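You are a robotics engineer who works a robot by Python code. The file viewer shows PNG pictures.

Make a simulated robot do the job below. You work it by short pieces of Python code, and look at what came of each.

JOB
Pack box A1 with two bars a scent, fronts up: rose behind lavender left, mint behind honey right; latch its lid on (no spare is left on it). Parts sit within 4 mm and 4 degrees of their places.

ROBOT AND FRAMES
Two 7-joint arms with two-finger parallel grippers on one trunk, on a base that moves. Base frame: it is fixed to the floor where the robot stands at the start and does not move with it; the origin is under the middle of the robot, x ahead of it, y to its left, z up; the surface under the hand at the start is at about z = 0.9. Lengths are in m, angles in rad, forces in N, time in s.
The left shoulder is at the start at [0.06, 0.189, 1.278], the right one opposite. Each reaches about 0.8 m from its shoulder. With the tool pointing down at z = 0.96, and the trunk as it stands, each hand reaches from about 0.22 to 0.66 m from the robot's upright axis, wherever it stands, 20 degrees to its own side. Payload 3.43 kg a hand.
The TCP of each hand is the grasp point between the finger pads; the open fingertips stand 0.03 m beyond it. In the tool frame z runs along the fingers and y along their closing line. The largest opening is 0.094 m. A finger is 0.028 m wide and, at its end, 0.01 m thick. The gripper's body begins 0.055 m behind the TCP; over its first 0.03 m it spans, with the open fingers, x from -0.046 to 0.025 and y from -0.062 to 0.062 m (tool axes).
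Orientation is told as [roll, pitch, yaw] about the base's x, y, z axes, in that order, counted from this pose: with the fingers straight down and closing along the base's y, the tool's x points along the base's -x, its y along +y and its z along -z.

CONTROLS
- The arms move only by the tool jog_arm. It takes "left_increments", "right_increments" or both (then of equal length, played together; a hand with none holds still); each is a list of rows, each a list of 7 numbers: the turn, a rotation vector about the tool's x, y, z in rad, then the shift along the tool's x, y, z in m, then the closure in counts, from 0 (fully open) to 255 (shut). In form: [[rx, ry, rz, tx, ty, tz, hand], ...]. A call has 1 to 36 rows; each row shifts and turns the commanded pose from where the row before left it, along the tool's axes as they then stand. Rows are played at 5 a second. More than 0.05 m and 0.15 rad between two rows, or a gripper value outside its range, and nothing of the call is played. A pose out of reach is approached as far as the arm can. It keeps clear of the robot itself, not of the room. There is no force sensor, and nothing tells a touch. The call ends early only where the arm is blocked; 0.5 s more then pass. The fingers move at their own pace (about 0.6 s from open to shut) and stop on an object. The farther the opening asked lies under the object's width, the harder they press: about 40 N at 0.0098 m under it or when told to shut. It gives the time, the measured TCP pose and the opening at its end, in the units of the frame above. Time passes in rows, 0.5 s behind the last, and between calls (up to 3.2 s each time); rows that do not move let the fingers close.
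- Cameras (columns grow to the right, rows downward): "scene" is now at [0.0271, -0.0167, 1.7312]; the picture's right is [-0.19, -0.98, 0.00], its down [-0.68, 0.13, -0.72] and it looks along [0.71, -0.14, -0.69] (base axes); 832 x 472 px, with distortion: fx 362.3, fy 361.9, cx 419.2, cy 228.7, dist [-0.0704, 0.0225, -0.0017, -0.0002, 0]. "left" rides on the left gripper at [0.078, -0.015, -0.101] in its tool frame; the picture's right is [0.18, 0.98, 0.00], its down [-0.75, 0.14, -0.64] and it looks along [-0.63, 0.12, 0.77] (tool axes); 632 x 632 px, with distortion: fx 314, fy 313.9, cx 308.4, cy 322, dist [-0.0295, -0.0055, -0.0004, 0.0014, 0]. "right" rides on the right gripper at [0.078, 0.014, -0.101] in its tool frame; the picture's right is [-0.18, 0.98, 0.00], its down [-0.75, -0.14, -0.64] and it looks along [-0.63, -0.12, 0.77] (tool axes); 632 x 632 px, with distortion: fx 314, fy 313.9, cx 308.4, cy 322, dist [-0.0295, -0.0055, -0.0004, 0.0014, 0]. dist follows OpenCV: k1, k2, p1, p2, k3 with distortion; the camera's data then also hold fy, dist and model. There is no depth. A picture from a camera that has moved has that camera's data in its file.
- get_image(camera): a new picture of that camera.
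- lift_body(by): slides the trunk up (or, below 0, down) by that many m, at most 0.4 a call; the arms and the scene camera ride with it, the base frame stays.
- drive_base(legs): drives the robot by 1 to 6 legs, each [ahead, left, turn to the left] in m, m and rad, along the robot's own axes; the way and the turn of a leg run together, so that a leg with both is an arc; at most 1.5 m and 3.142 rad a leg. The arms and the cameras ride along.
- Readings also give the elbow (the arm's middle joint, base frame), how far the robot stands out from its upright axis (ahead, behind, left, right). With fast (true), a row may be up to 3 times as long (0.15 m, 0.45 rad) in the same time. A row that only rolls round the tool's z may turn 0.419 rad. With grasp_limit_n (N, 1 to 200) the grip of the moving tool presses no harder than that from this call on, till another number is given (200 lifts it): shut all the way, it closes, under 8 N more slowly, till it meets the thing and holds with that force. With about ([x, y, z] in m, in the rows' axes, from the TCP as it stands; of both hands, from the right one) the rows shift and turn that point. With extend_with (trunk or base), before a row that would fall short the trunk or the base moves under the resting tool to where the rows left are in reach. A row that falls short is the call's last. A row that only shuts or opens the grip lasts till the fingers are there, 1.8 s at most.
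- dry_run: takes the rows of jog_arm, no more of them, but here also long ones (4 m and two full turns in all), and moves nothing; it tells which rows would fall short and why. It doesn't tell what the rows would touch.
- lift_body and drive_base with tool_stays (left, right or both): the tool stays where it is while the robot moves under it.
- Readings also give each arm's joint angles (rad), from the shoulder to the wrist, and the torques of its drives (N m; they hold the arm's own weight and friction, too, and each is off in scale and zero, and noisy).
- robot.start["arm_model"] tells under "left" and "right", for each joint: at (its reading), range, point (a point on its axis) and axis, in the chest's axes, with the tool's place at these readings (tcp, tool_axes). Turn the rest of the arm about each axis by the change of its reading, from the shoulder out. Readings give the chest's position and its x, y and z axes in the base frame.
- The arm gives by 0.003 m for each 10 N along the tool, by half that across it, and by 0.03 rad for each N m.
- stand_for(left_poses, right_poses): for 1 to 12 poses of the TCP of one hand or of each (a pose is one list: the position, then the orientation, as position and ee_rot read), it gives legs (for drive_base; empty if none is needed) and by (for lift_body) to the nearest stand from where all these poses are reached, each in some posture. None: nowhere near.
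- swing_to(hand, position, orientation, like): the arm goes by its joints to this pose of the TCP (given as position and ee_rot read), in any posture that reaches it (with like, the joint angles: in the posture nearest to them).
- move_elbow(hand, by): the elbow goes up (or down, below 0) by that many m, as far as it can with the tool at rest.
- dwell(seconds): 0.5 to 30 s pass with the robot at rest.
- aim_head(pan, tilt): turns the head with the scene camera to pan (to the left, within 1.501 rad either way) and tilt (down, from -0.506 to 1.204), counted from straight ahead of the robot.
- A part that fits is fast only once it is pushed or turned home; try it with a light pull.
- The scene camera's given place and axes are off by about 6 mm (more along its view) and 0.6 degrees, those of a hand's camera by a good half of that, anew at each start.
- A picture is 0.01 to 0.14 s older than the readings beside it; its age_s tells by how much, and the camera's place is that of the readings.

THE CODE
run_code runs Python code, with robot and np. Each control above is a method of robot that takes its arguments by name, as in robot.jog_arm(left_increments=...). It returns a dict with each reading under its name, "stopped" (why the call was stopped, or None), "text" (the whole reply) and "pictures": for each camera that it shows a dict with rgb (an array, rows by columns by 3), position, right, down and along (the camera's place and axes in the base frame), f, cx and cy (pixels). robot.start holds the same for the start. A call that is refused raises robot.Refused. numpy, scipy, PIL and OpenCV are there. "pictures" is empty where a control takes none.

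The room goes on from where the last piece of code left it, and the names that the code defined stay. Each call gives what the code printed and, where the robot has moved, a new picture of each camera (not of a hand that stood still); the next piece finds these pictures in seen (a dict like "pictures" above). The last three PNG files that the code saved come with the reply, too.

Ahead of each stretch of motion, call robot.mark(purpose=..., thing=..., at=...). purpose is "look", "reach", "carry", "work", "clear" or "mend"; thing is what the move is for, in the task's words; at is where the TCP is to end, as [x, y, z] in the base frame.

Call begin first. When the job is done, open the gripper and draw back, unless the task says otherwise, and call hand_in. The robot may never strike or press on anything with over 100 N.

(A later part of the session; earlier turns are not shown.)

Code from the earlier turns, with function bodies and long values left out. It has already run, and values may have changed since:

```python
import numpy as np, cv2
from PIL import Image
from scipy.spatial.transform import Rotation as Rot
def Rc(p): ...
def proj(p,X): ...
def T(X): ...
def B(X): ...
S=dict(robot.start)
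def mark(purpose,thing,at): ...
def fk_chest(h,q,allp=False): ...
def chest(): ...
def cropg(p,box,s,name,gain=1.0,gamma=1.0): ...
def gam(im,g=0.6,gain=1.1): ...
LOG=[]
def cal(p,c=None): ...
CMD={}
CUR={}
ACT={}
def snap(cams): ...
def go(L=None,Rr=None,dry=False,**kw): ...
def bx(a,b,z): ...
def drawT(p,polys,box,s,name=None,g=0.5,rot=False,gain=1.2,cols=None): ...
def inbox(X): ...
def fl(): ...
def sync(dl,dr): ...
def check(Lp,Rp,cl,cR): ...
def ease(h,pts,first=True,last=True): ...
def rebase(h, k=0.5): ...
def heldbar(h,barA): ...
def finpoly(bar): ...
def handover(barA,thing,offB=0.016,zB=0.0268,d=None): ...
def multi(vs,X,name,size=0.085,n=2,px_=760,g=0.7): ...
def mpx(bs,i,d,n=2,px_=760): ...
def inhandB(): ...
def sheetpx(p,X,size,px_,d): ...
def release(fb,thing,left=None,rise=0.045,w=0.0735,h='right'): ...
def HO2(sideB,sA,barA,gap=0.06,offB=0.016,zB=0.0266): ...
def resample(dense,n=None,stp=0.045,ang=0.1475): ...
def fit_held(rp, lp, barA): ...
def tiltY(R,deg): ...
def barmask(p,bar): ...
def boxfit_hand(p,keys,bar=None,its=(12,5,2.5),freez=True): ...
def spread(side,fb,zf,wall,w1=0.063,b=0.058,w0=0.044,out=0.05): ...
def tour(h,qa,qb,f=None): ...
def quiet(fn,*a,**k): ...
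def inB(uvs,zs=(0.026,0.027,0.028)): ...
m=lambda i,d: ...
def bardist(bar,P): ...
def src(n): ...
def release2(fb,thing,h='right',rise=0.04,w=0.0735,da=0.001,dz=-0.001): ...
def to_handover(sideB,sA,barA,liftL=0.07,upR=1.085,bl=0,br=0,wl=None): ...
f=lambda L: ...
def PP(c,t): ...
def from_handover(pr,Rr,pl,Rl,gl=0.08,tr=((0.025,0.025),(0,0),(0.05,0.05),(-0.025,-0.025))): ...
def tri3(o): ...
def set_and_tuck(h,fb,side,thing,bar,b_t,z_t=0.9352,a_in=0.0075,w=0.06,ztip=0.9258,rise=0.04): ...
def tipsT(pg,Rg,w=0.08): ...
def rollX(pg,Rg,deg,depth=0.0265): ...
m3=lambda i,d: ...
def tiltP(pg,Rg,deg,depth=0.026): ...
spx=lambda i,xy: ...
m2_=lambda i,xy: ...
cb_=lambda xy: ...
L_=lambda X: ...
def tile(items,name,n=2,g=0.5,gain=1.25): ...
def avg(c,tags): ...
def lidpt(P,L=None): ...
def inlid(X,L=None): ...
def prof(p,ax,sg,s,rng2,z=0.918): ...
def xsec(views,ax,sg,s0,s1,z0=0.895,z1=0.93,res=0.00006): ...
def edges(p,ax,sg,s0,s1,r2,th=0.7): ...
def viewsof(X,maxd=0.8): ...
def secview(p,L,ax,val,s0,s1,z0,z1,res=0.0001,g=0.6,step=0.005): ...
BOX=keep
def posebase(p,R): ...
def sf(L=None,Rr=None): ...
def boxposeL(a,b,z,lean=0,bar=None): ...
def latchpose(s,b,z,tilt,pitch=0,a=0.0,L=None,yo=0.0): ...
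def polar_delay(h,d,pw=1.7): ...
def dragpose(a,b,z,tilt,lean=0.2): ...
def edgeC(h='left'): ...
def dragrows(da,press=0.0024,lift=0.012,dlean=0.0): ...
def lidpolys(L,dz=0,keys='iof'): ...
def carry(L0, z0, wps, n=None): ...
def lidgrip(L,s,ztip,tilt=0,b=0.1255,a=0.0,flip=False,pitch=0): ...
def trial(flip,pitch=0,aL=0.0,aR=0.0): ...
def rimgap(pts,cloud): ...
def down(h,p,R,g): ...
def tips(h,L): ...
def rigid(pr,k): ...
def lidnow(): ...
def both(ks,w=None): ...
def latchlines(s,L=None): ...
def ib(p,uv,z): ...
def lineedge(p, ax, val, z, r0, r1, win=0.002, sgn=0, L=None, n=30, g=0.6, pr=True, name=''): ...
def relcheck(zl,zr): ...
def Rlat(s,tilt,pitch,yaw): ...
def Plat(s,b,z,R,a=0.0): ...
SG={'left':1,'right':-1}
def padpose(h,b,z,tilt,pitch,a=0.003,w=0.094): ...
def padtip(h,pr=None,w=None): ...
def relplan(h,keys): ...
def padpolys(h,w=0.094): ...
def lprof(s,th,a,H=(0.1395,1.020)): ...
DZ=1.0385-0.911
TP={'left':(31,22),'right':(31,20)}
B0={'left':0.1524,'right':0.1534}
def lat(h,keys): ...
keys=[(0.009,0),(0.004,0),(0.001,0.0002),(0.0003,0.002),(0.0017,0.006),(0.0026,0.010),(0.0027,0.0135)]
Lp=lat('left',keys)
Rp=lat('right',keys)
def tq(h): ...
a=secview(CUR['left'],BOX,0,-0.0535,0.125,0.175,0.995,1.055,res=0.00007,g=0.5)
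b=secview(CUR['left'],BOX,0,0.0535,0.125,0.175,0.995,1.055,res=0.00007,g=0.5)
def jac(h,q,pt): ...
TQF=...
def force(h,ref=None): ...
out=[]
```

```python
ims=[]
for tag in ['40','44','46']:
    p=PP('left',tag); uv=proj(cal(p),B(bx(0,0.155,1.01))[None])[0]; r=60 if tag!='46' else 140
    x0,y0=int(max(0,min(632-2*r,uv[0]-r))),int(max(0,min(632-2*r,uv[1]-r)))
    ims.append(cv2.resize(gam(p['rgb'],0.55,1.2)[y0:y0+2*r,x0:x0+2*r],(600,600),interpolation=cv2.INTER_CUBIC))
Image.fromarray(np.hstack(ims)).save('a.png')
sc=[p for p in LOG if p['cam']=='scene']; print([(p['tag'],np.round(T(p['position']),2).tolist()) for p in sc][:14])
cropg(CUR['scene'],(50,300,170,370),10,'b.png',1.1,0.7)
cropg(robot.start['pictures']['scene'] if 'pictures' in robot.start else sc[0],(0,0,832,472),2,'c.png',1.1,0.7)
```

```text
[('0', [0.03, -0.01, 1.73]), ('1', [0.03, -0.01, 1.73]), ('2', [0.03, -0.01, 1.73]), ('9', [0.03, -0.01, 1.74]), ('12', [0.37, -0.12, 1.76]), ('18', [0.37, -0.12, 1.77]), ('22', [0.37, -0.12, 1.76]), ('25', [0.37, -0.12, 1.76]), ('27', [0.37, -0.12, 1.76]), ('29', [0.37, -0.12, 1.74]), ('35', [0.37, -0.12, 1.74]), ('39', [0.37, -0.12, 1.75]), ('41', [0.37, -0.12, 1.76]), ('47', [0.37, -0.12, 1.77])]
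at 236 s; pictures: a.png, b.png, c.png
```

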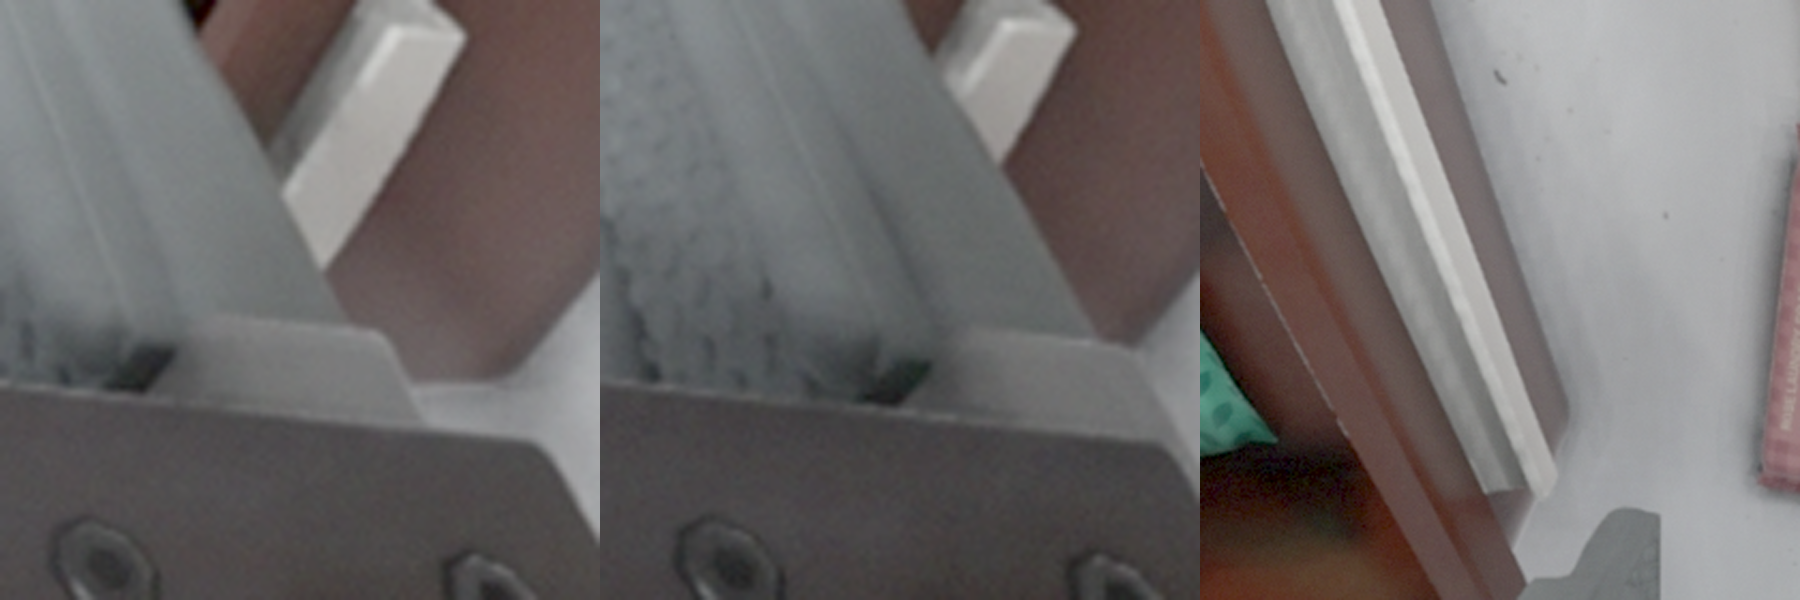

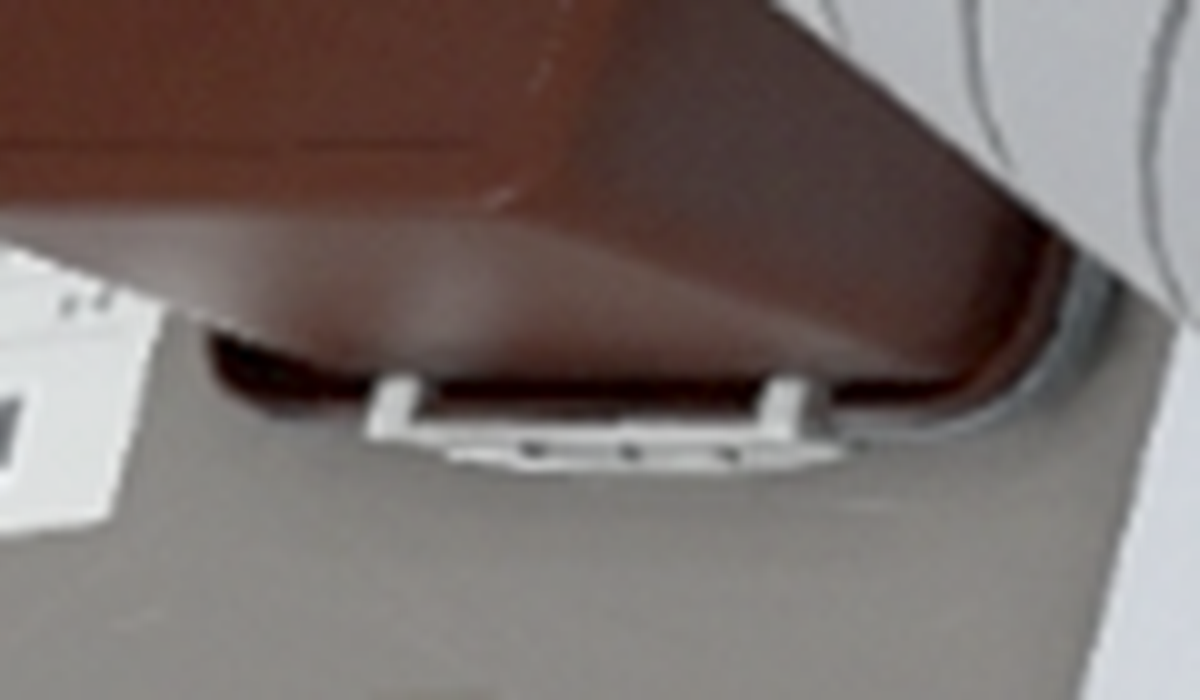

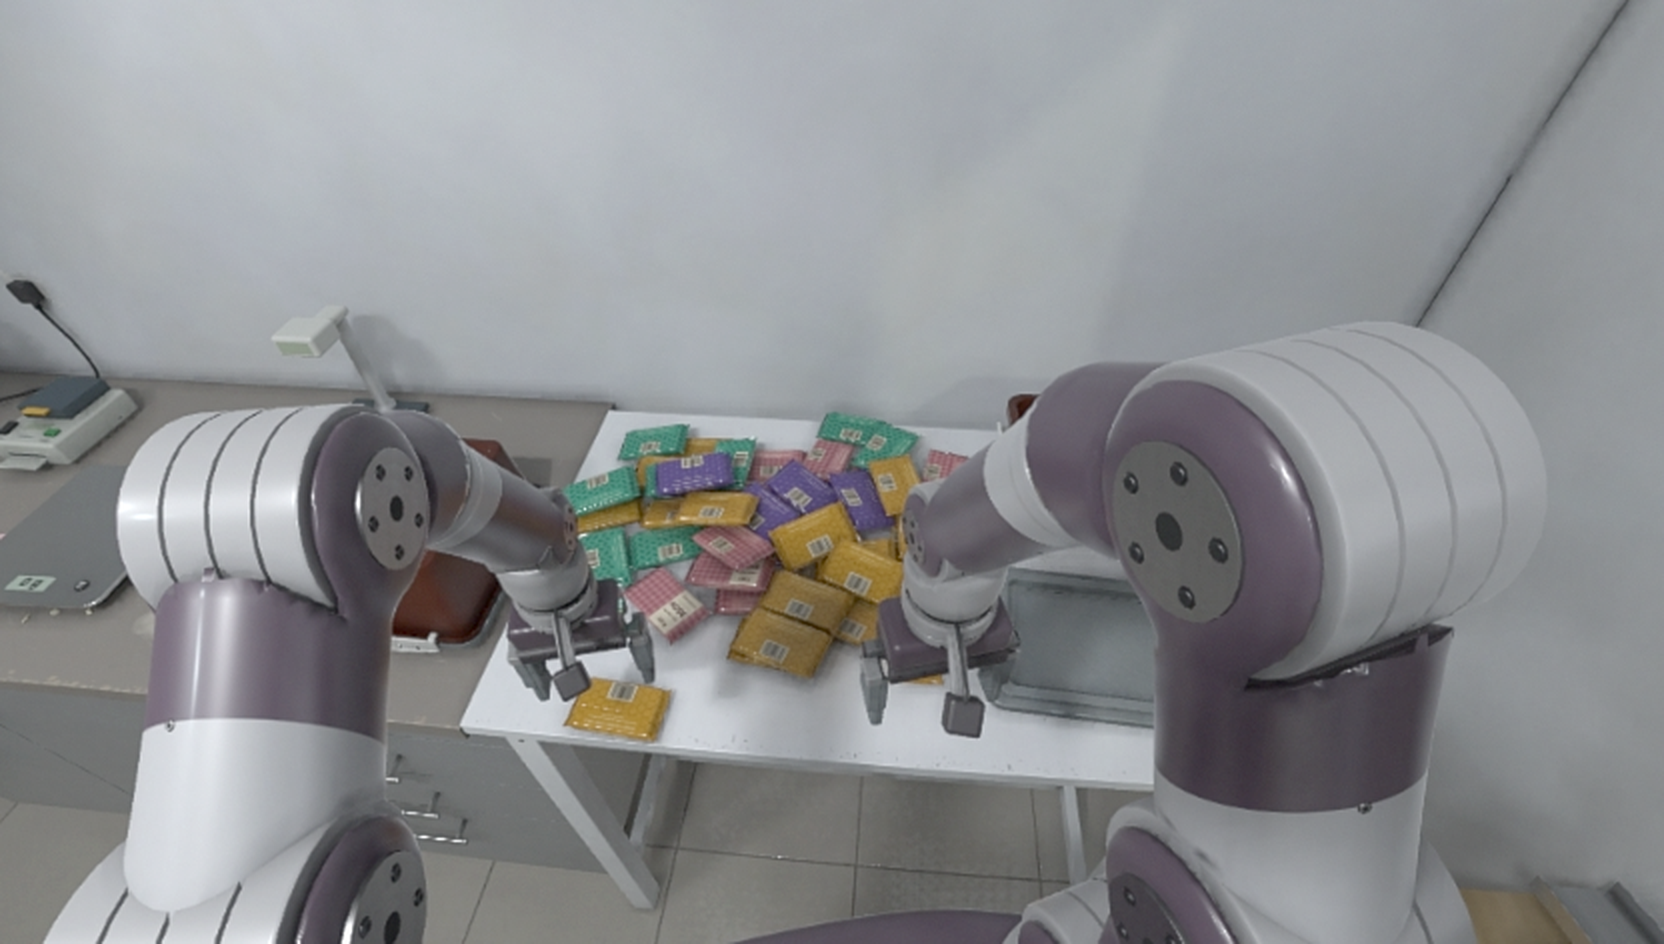

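```python
base=(0.0027,0.0135)
keys=[(base[0]+db*1e-3,base[1]+dz*1e-3) for db,dz in[(0.2,-2),(0.7,-4.5),(1.8,-5.5),(3.0,-5),(3.8,-3),(4.1,-1),(4.1,0)]]
Lp=lat('left',keys); Rp=lat('right',keys)
mark('mend','latches of box A1',Rp[-1][0])
go(Lp,Rp)
def latview(th=None,z1=1.055):
    for h in SG: print(h,'tip',padtip(h),'cmd',padtip(h,CMD[h])); force(h)
    a=secview(CUR['right'],BOX,0,-0.0535,-0.125,-0.175,0.995,z1,res=0.00007,g=0.5)
    b=secview(CUR['right'],BOX,0,0.0535,-0.125,-0.175,0.995,z1,res=0.00007,g=0.5)
    Image.fromarray(np.hstack([a,b])).save('a.png')
    a=secview(CUR['left'],BOX,0,-0.0535,0.125,0.175,0.995,z1,res=0.00007,g=0.5)
    b=secview(CUR['left'],BOX,0,0.0535,0.125,0.175,0.995,z1,res=0.00007,g=0.5)
    Image.fromarray(np.hstack([a,b])).save('b.png')
    a=drawT(CUR['right'],lidpolys(BOX,DZ,'s'),(110,110,370,410),3,None,g=0.5,gain=1.4)
    b=drawT(CUR['left'],lidpolys(BOX,DZ,'s'),(110,110,370,410),3,None,g=0.5,gain=1.4)
    Image.fromarray(np.hstack([b,a])).save('c.png')
latview()
```

```text
left at [ 0.8052 -0.2005  1.0609] ypr [-164.8   18.6   32.1] act-cmd [-0.1  3.3 -3.7] [0.72 0.28 0.01] read-act [-0.7 -1.3  0.5] w 0.094 q [-0.538, 0.244, 1.422, 0.99, -0.92, -0.223, -1.468]
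right at [ 0.8237 -0.4721  1.0665] ypr [ -7.1 -17.1  32.3] act-cmd [ 0.1 -1.3  1.6] [-0.27 -0.06 -0.25] read-act [-1.4 -0.8  0.4] w 0.094 q [0.67, 0.642, 0.888, 1.052, 0.885, 0.86, -1.332]
left tip [0.0029 0.1631 1.0131] cmd [0.003  0.1592 1.0165]
left force by hand (a,b,z) [-1.2 -6.1  6.9] res [ 1.11 -1.27  1.17  0.33  0.04 -0.3  -0.01]
right tip [0.003  0.1618 1.0182] cmd [0.003  0.1602 1.0165]
right force by hand (a,b,z) [0.9 5.2 0.5] res [-0.08 -0.32 -0.04  0.24  0.02 -0.04  0.02]
at 238 s; pictures: scene, right, left, a.png, b.png, c.png
```

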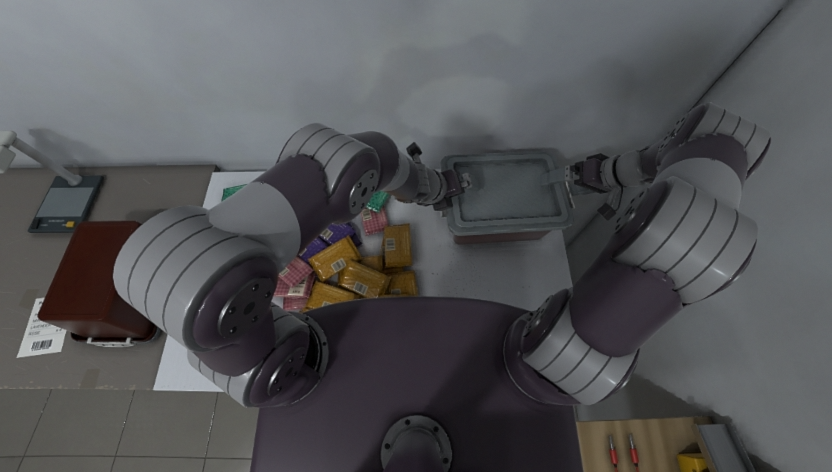

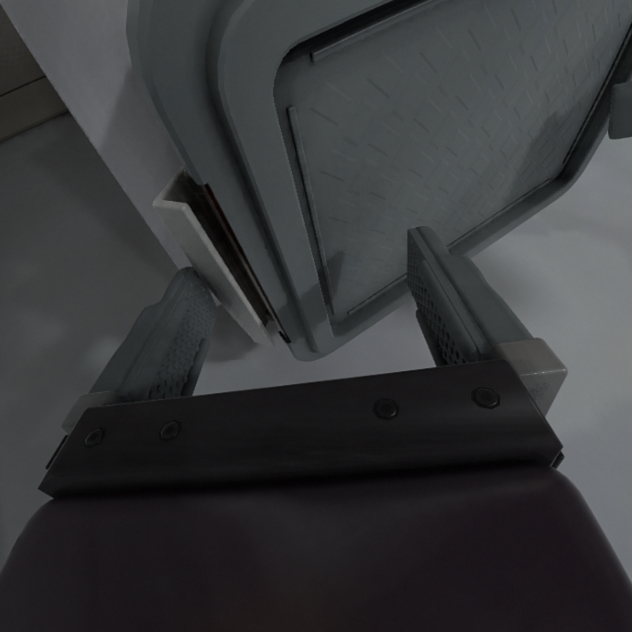

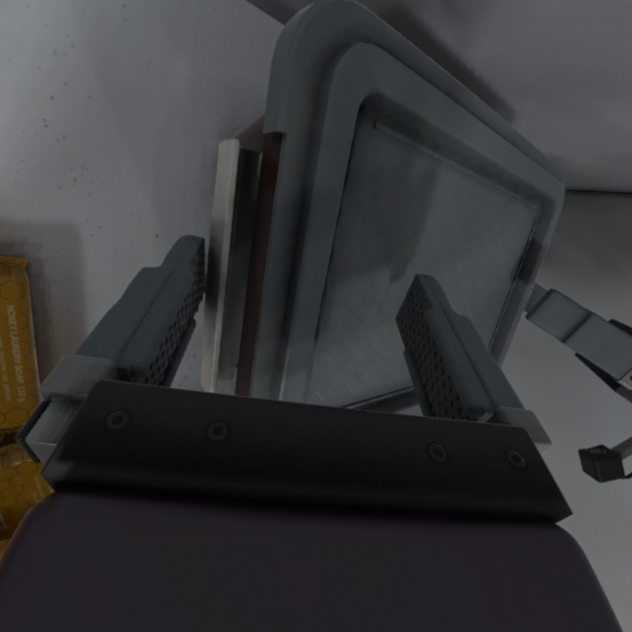

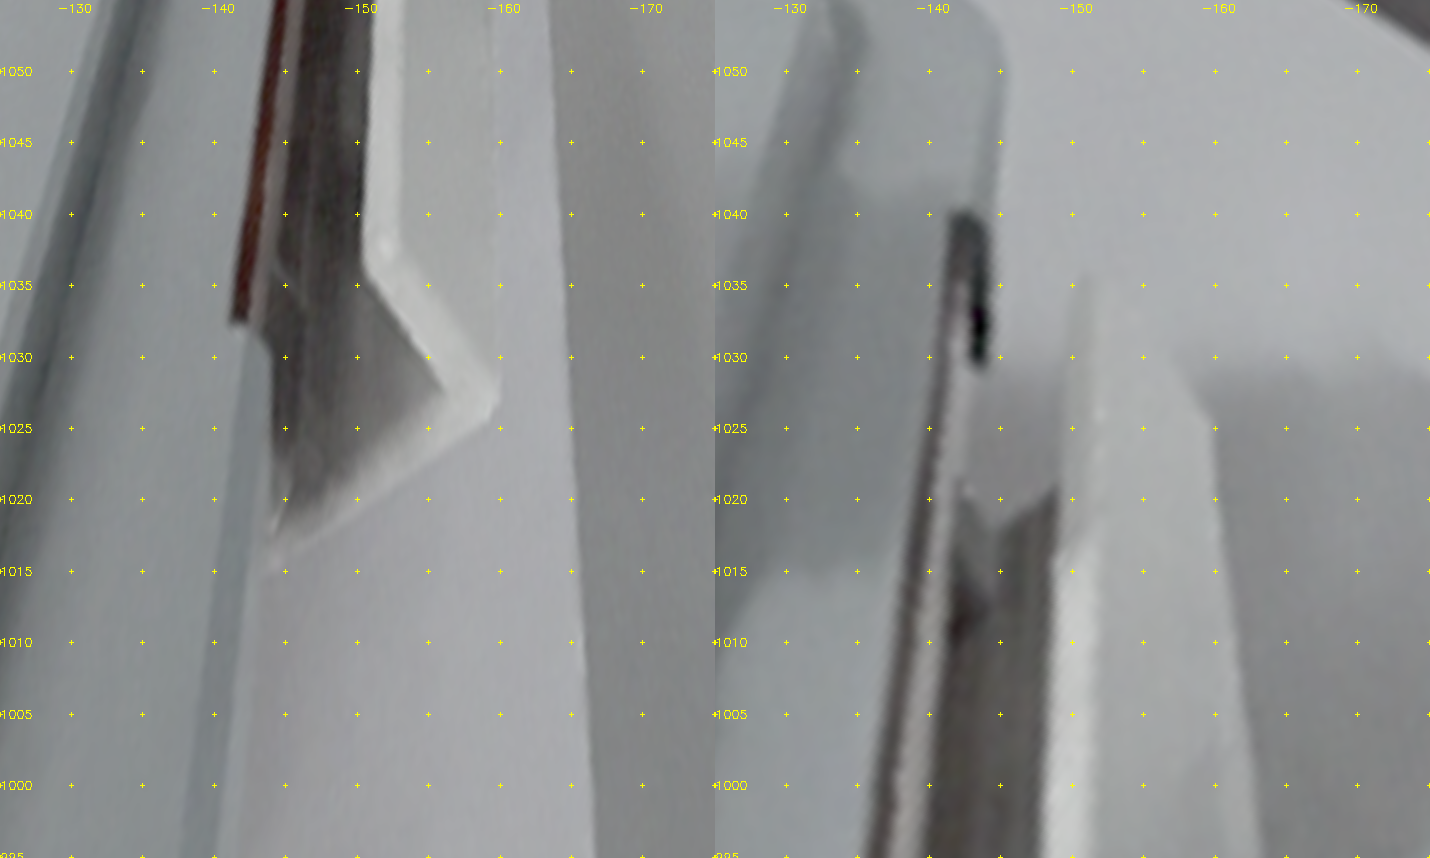

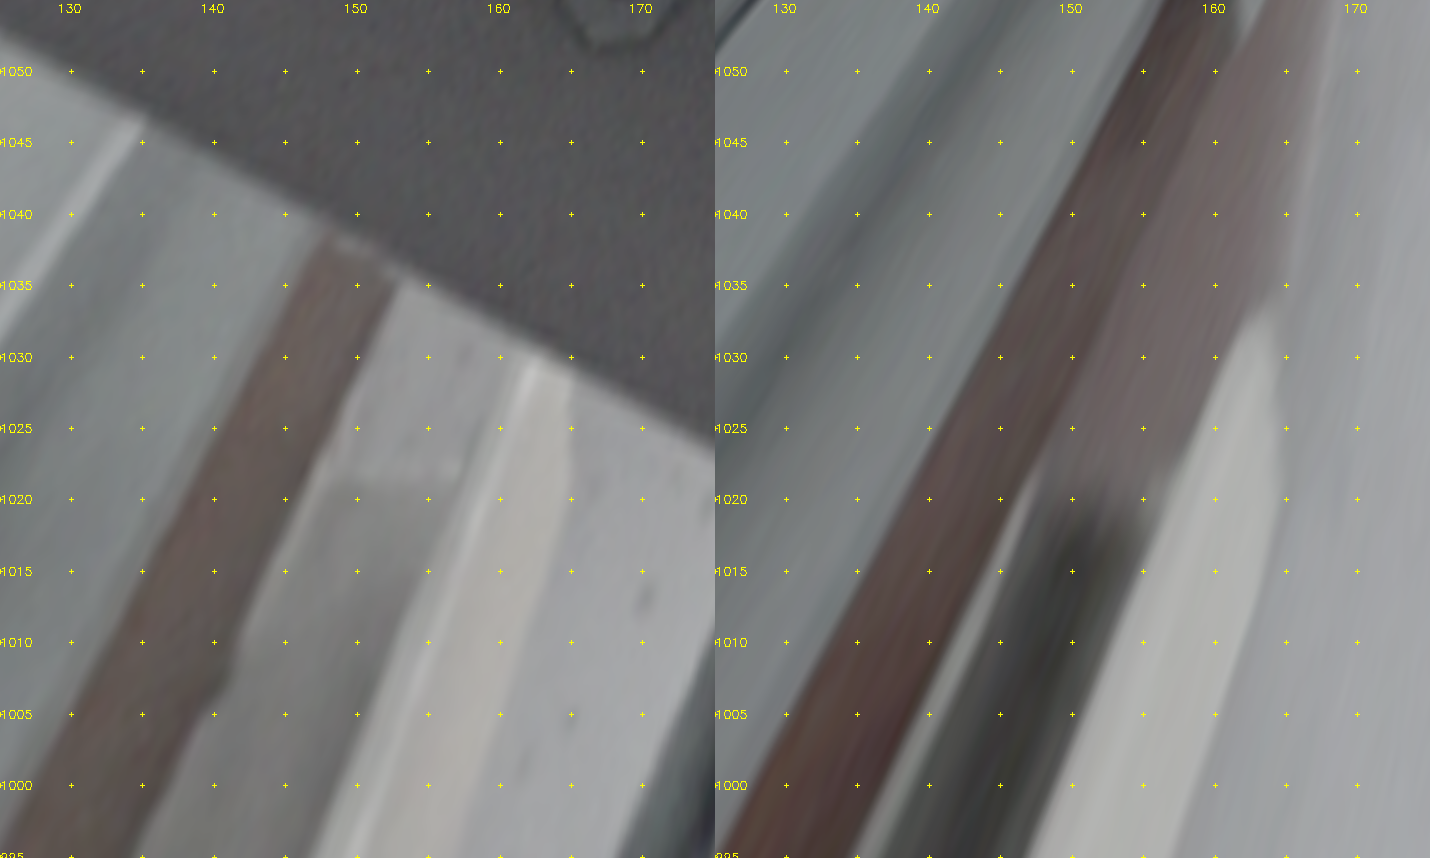

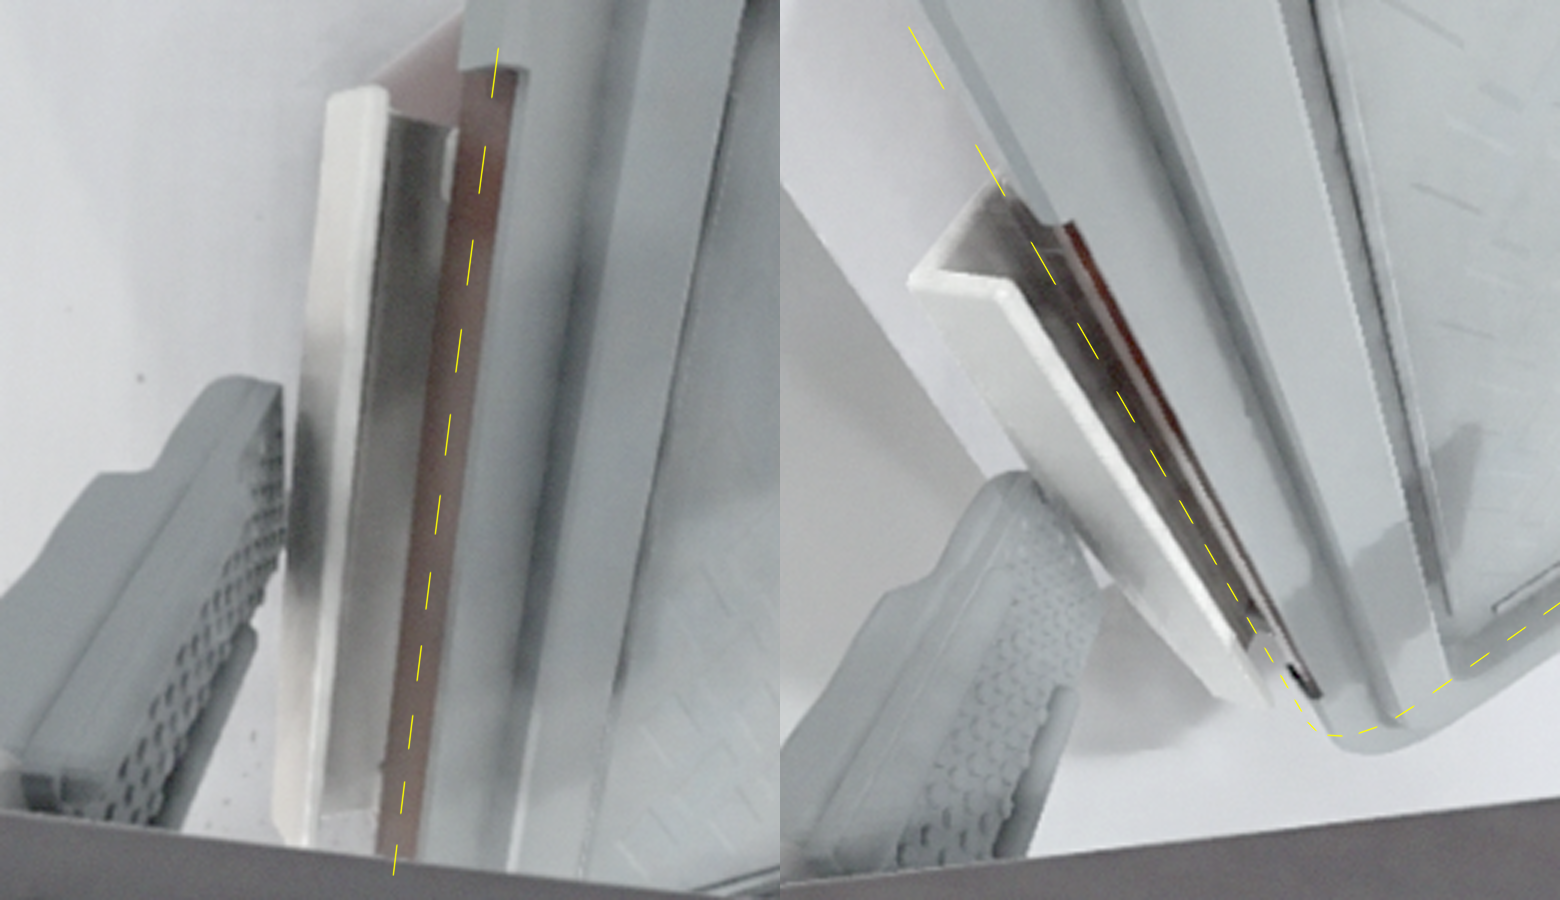

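```python
PN={h:CUR[h] for h in SG}
snap(['scene'])
cropg(CUR['right'],(145,165,305,365),6,'a.png',1.5,0.55)
cropg(CUR['left'],(150,120,310,410),4,'b.png',1.5,0.55)
Bs=dict(c=BOX['c']+0.0023*np.array([-np.sin(np.radians(3.7)),np.cos(np.radians(3.7))]),yaw=3.7)
drawT(CUR['scene'],lidpolys(Bs,DZ,'of'),(420,120,620,270),6,'c.png',g=0.55);
```

```text
at 238 s; pictures: a.png, b.png, c.png
```

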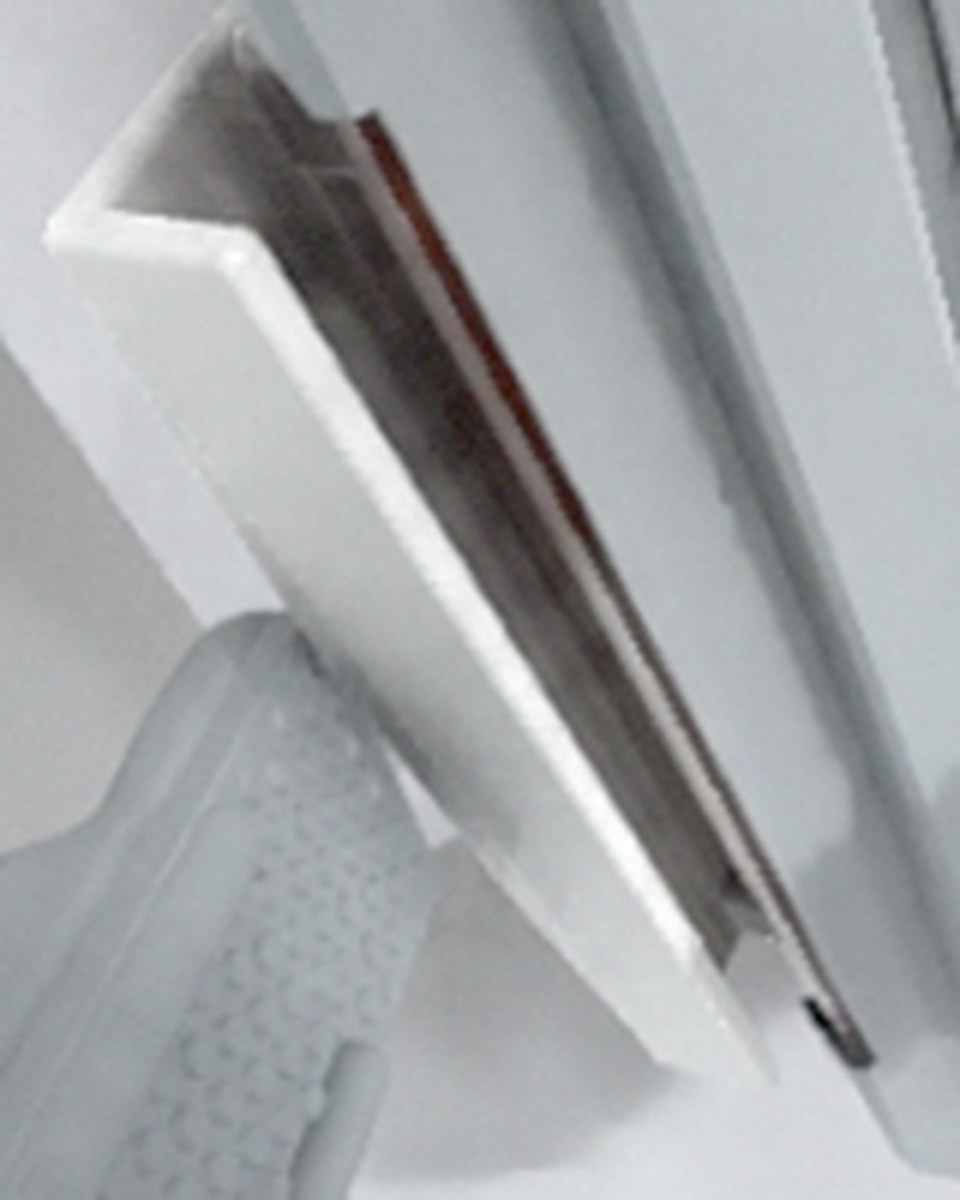

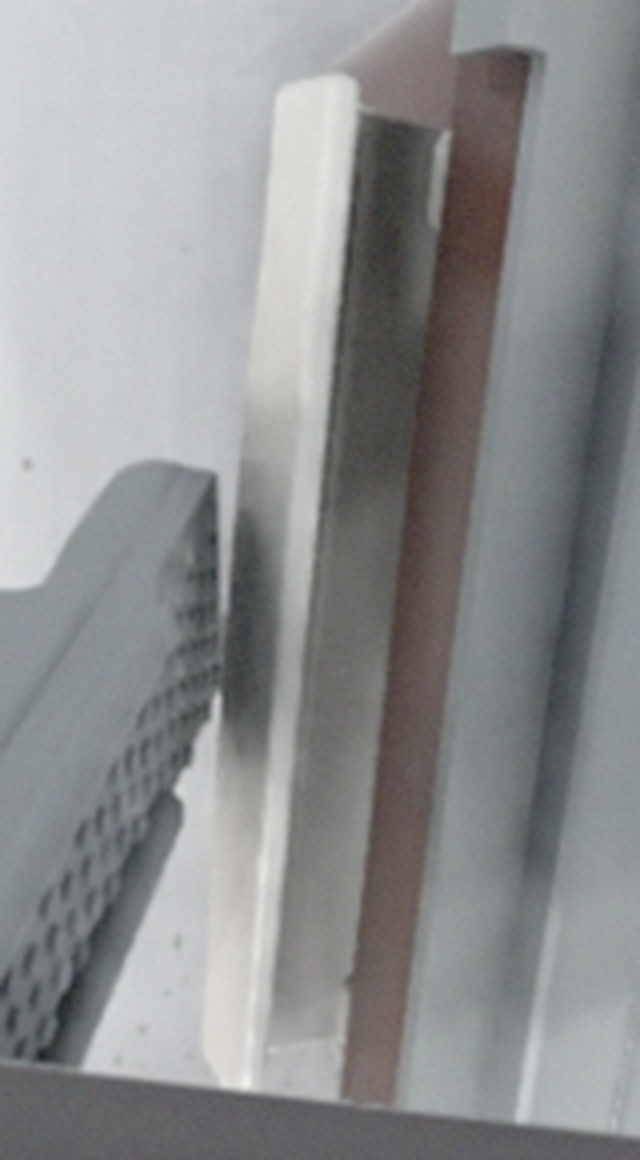

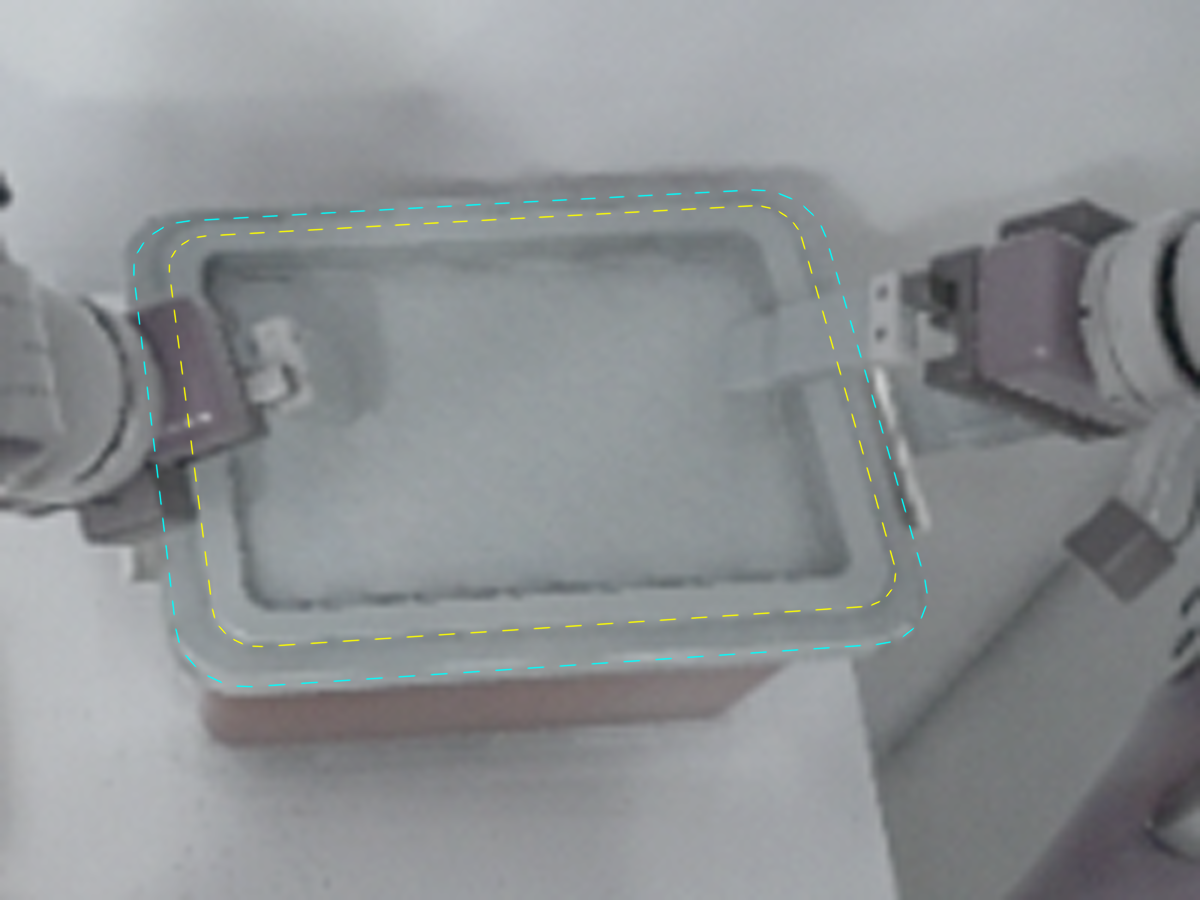

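```python
def latrel(h,keys):
    t=padtip(h,CMD[h]); return [padpose(h,t[1]+db*1e-3,t[2]+dz*1e-3,*TP[h])+(0,) for db,dz in keys]
Lp=latrel('left',[(0.8,-2),(2.2,-3),(3.6,-2),(4.6,0),(4.9,2)]); Rp=latrel('right',[(0.3,0),(0.7,0),(1.0,0),(1.0,0),(1.0,0)])
mark('work','left latch of box A1',Lp[-1][0])
go(Lp,Rp); latview()
```

```text
left at [ 0.8069 -0.1966  1.0648] ypr [-164.7   18.7   32.4] act-cmd [ 1.9  2.3 -1.8] [0.48 0.19 0.03] read-act [ 0.4 -2.   1.1] w 0.094 q [-0.524, 0.227, 1.419, 1.012, -0.934, -0.232, -1.466]
right at [ 0.8228 -0.4726  1.0668] ypr [ -7.  -17.2  32.5] act-cmd [-0.8 -0.8  1.9] [-0.11 -0.18 -0.07] read-act [-0.6 -0.9 -0.5] w 0.094 q [0.672, 0.646, 0.887, 1.051, 0.885, 0.866, -1.337]
left tip [0.0049 0.1667 1.0169] cmd [0.003  0.1641 1.0185]
left force by hand (a,b,z) [ 0.9 -4.1  0.6] res [ 0.68 -0.51  0.43  0.36 -0.   -0.19 -0.05]
right tip [0.0022 0.1621 1.0185] cmd [0.003  0.1612 1.0165]
right force by hand (a,b,z) [-0.7  2.8  0.5] res [ 0.23 -0.06  0.26  0.04  0.07  0.02 -0.08]
at 239 s; pictures: scene, left, a.png, b.png, c.png
```

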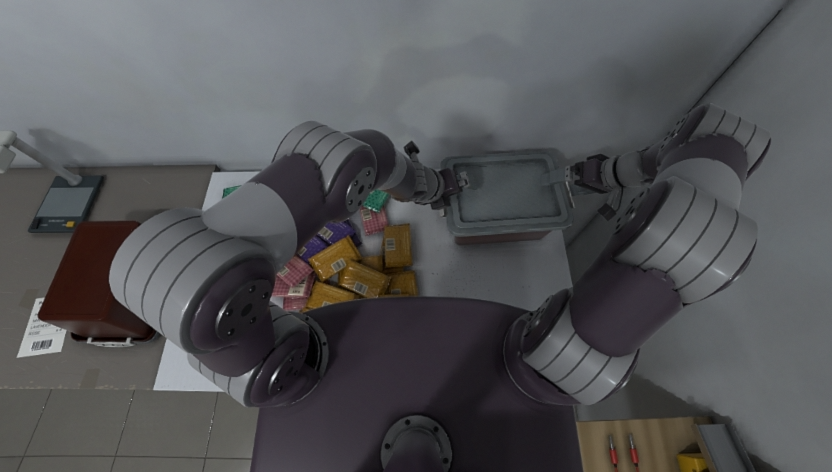

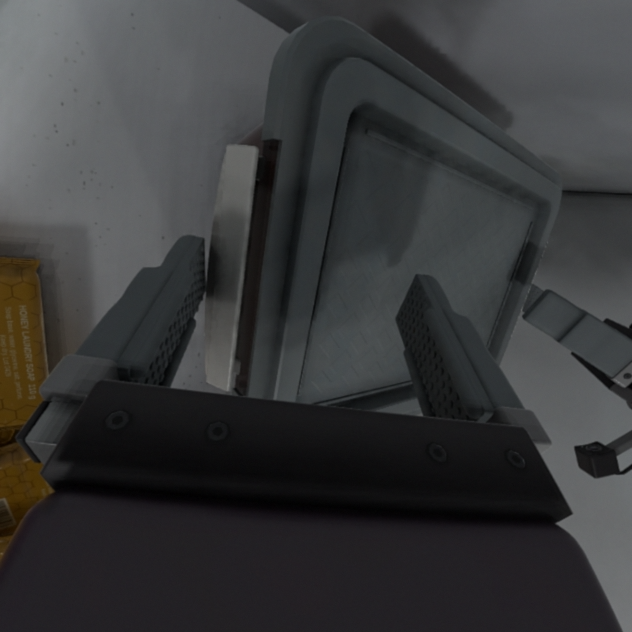

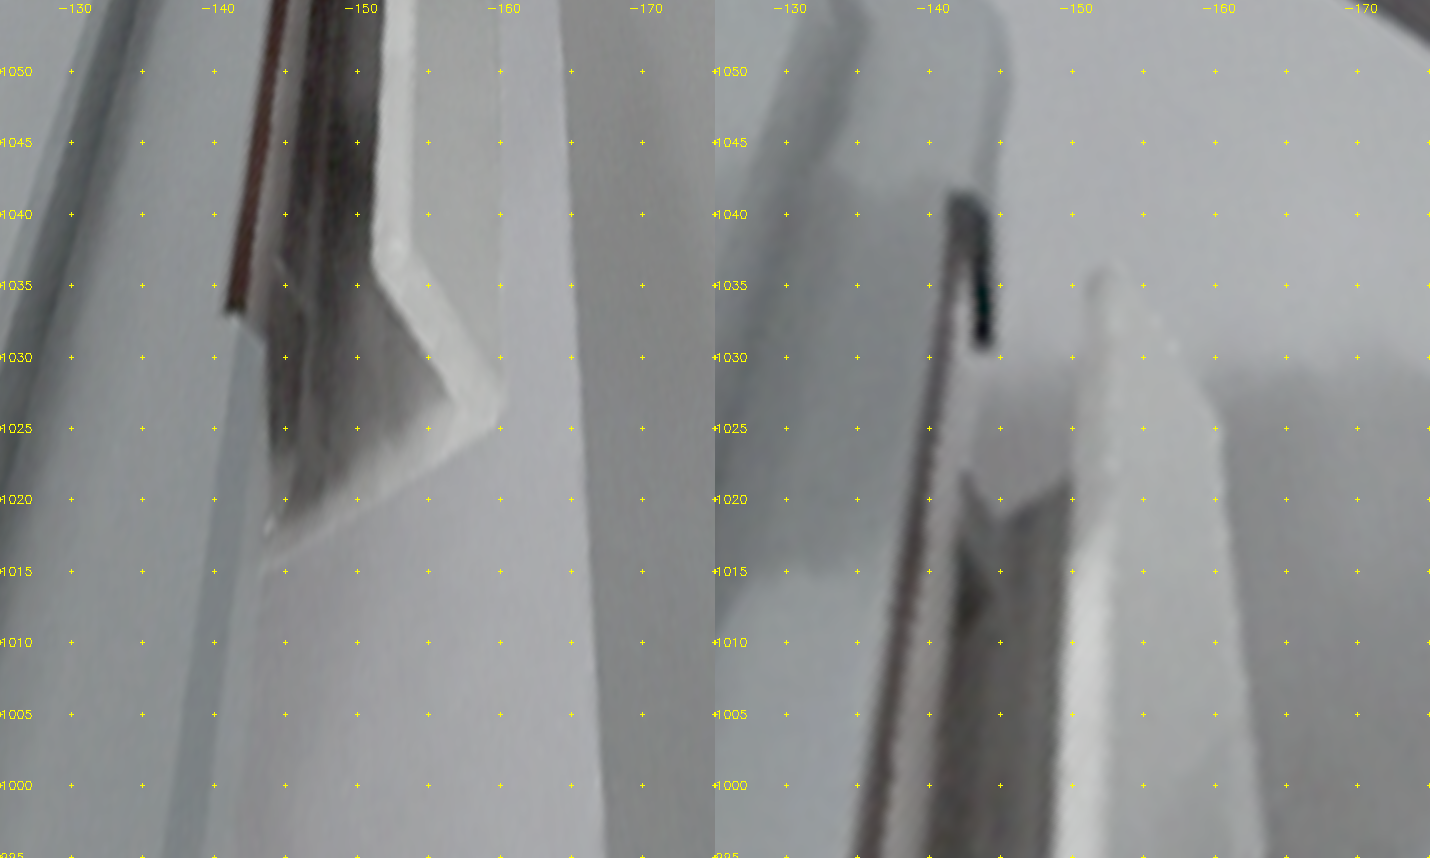

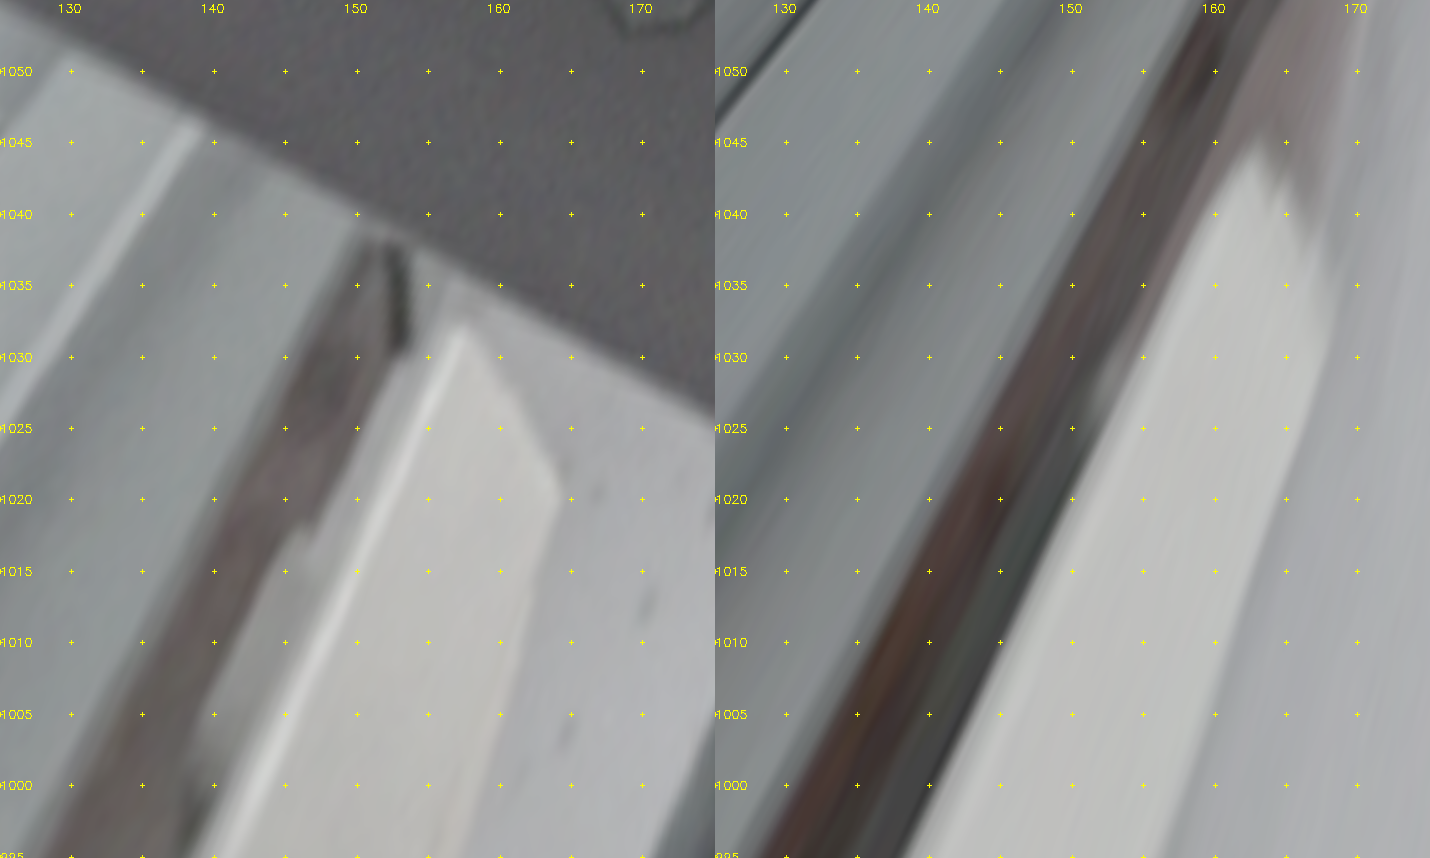

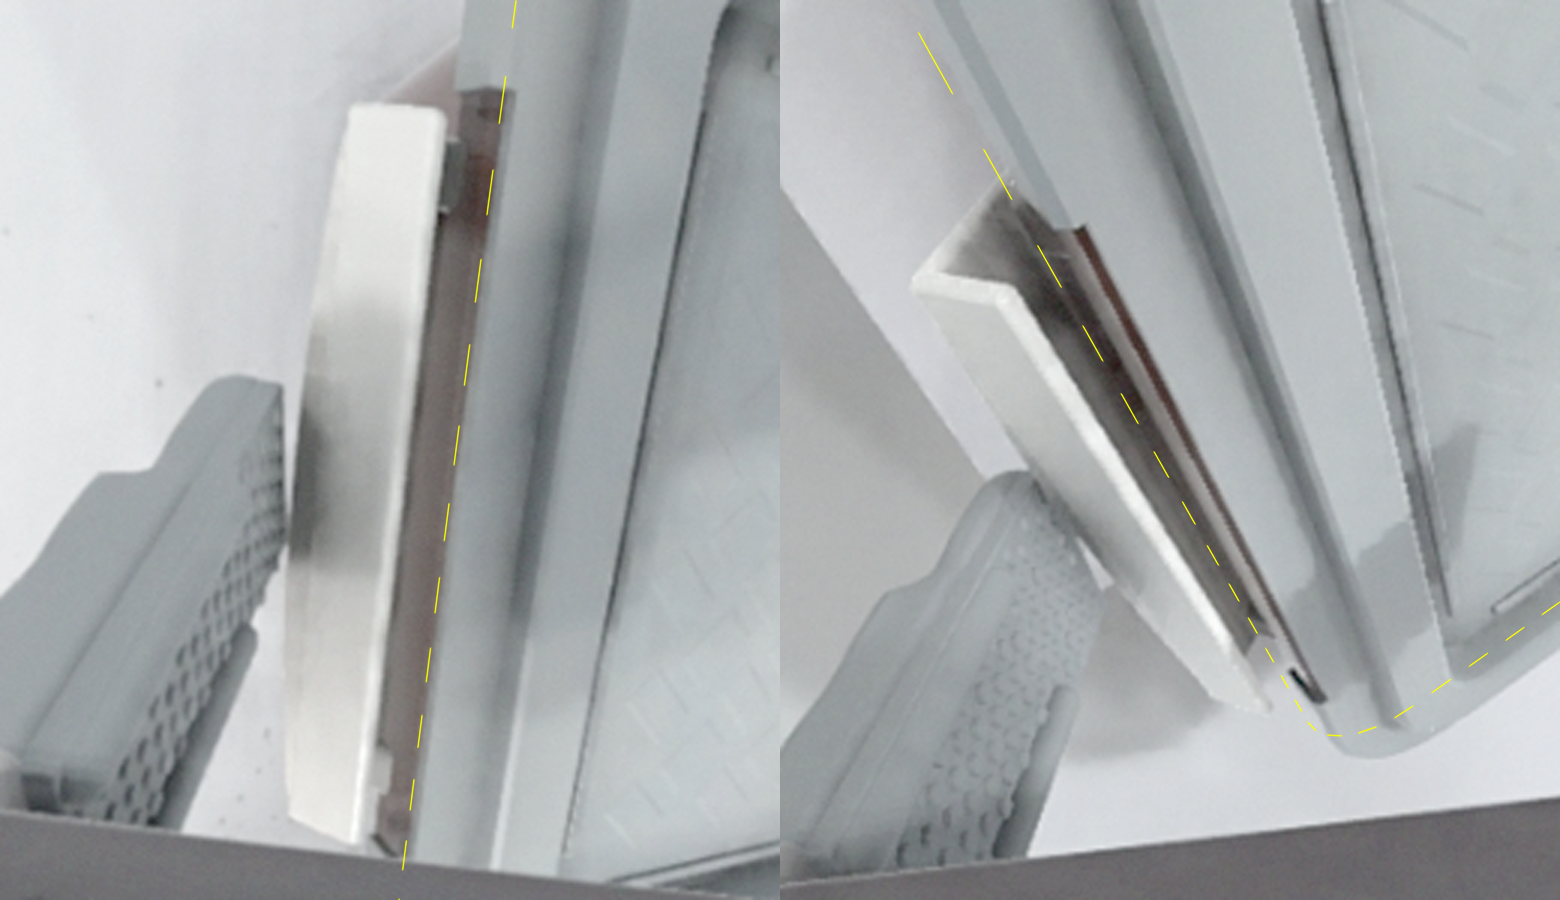

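```python
arc=np.array([(0,2),(-0.4,5.2),(-1.5,9.5),(-3.5,13.2),(-6.4,16.2),(-9.4,18),(-12.2,18.8),(-13.6,18.8),(-14.3,18.8)])
ex=np.minimum(1,np.arange(1,len(arc)+1)/3)
Lp=latrel('left',arc+np.c_[0*ex,1.3*ex]); Rp=latrel('right',arc)
if go(Lp,Rp,dry=True):
    mark('work','latches of box A1',Rp[-1][0])
    go(Lp,Rp); latview()
```

```text
9 every row is in reach
left at [ 0.8055 -0.207   1.0826] ypr [-164.8   18.9   31.6] act-cmd [-0.4  6.2 -4.1] [1.31 0.2  0.19] read-act [ 2.  -0.1  1.4] w 0.094 q [-0.557, 0.208, 1.344, 1.082, -0.96, -0.19, -1.414]
right at [ 0.823  -0.4624  1.0821] ypr [ -7.  -17.   31.9] act-cmd [ 0.3 -4.8 -1.6] [-0.63  0.09 -0.26] read-act [-0.1 -0.3  0.7] w 0.0941 q [0.648, 0.567, 0.902, 1.108, 0.888, 0.848, -1.312]
left tip [0.0028 0.1571 1.0351] cmd [0.003  0.1498 1.0386]
left force by hand (a,b,z) [ -2.8 -12.2   5.2] res [ 1.35 -1.94  1.58  0.43  0.15 -0.37 -0.11]
right tip [0.0028 0.1524 1.034 ] cmd [0.003  0.1469 1.0353]
right force by hand (a,b,z) [ 0.7 13.1  4.8] res [ 0.1  -0.4   0.16  0.3   0.12 -0.03  0.09]
at 241 s; pictures: scene, right, left, a.png, b.png, c.png
```

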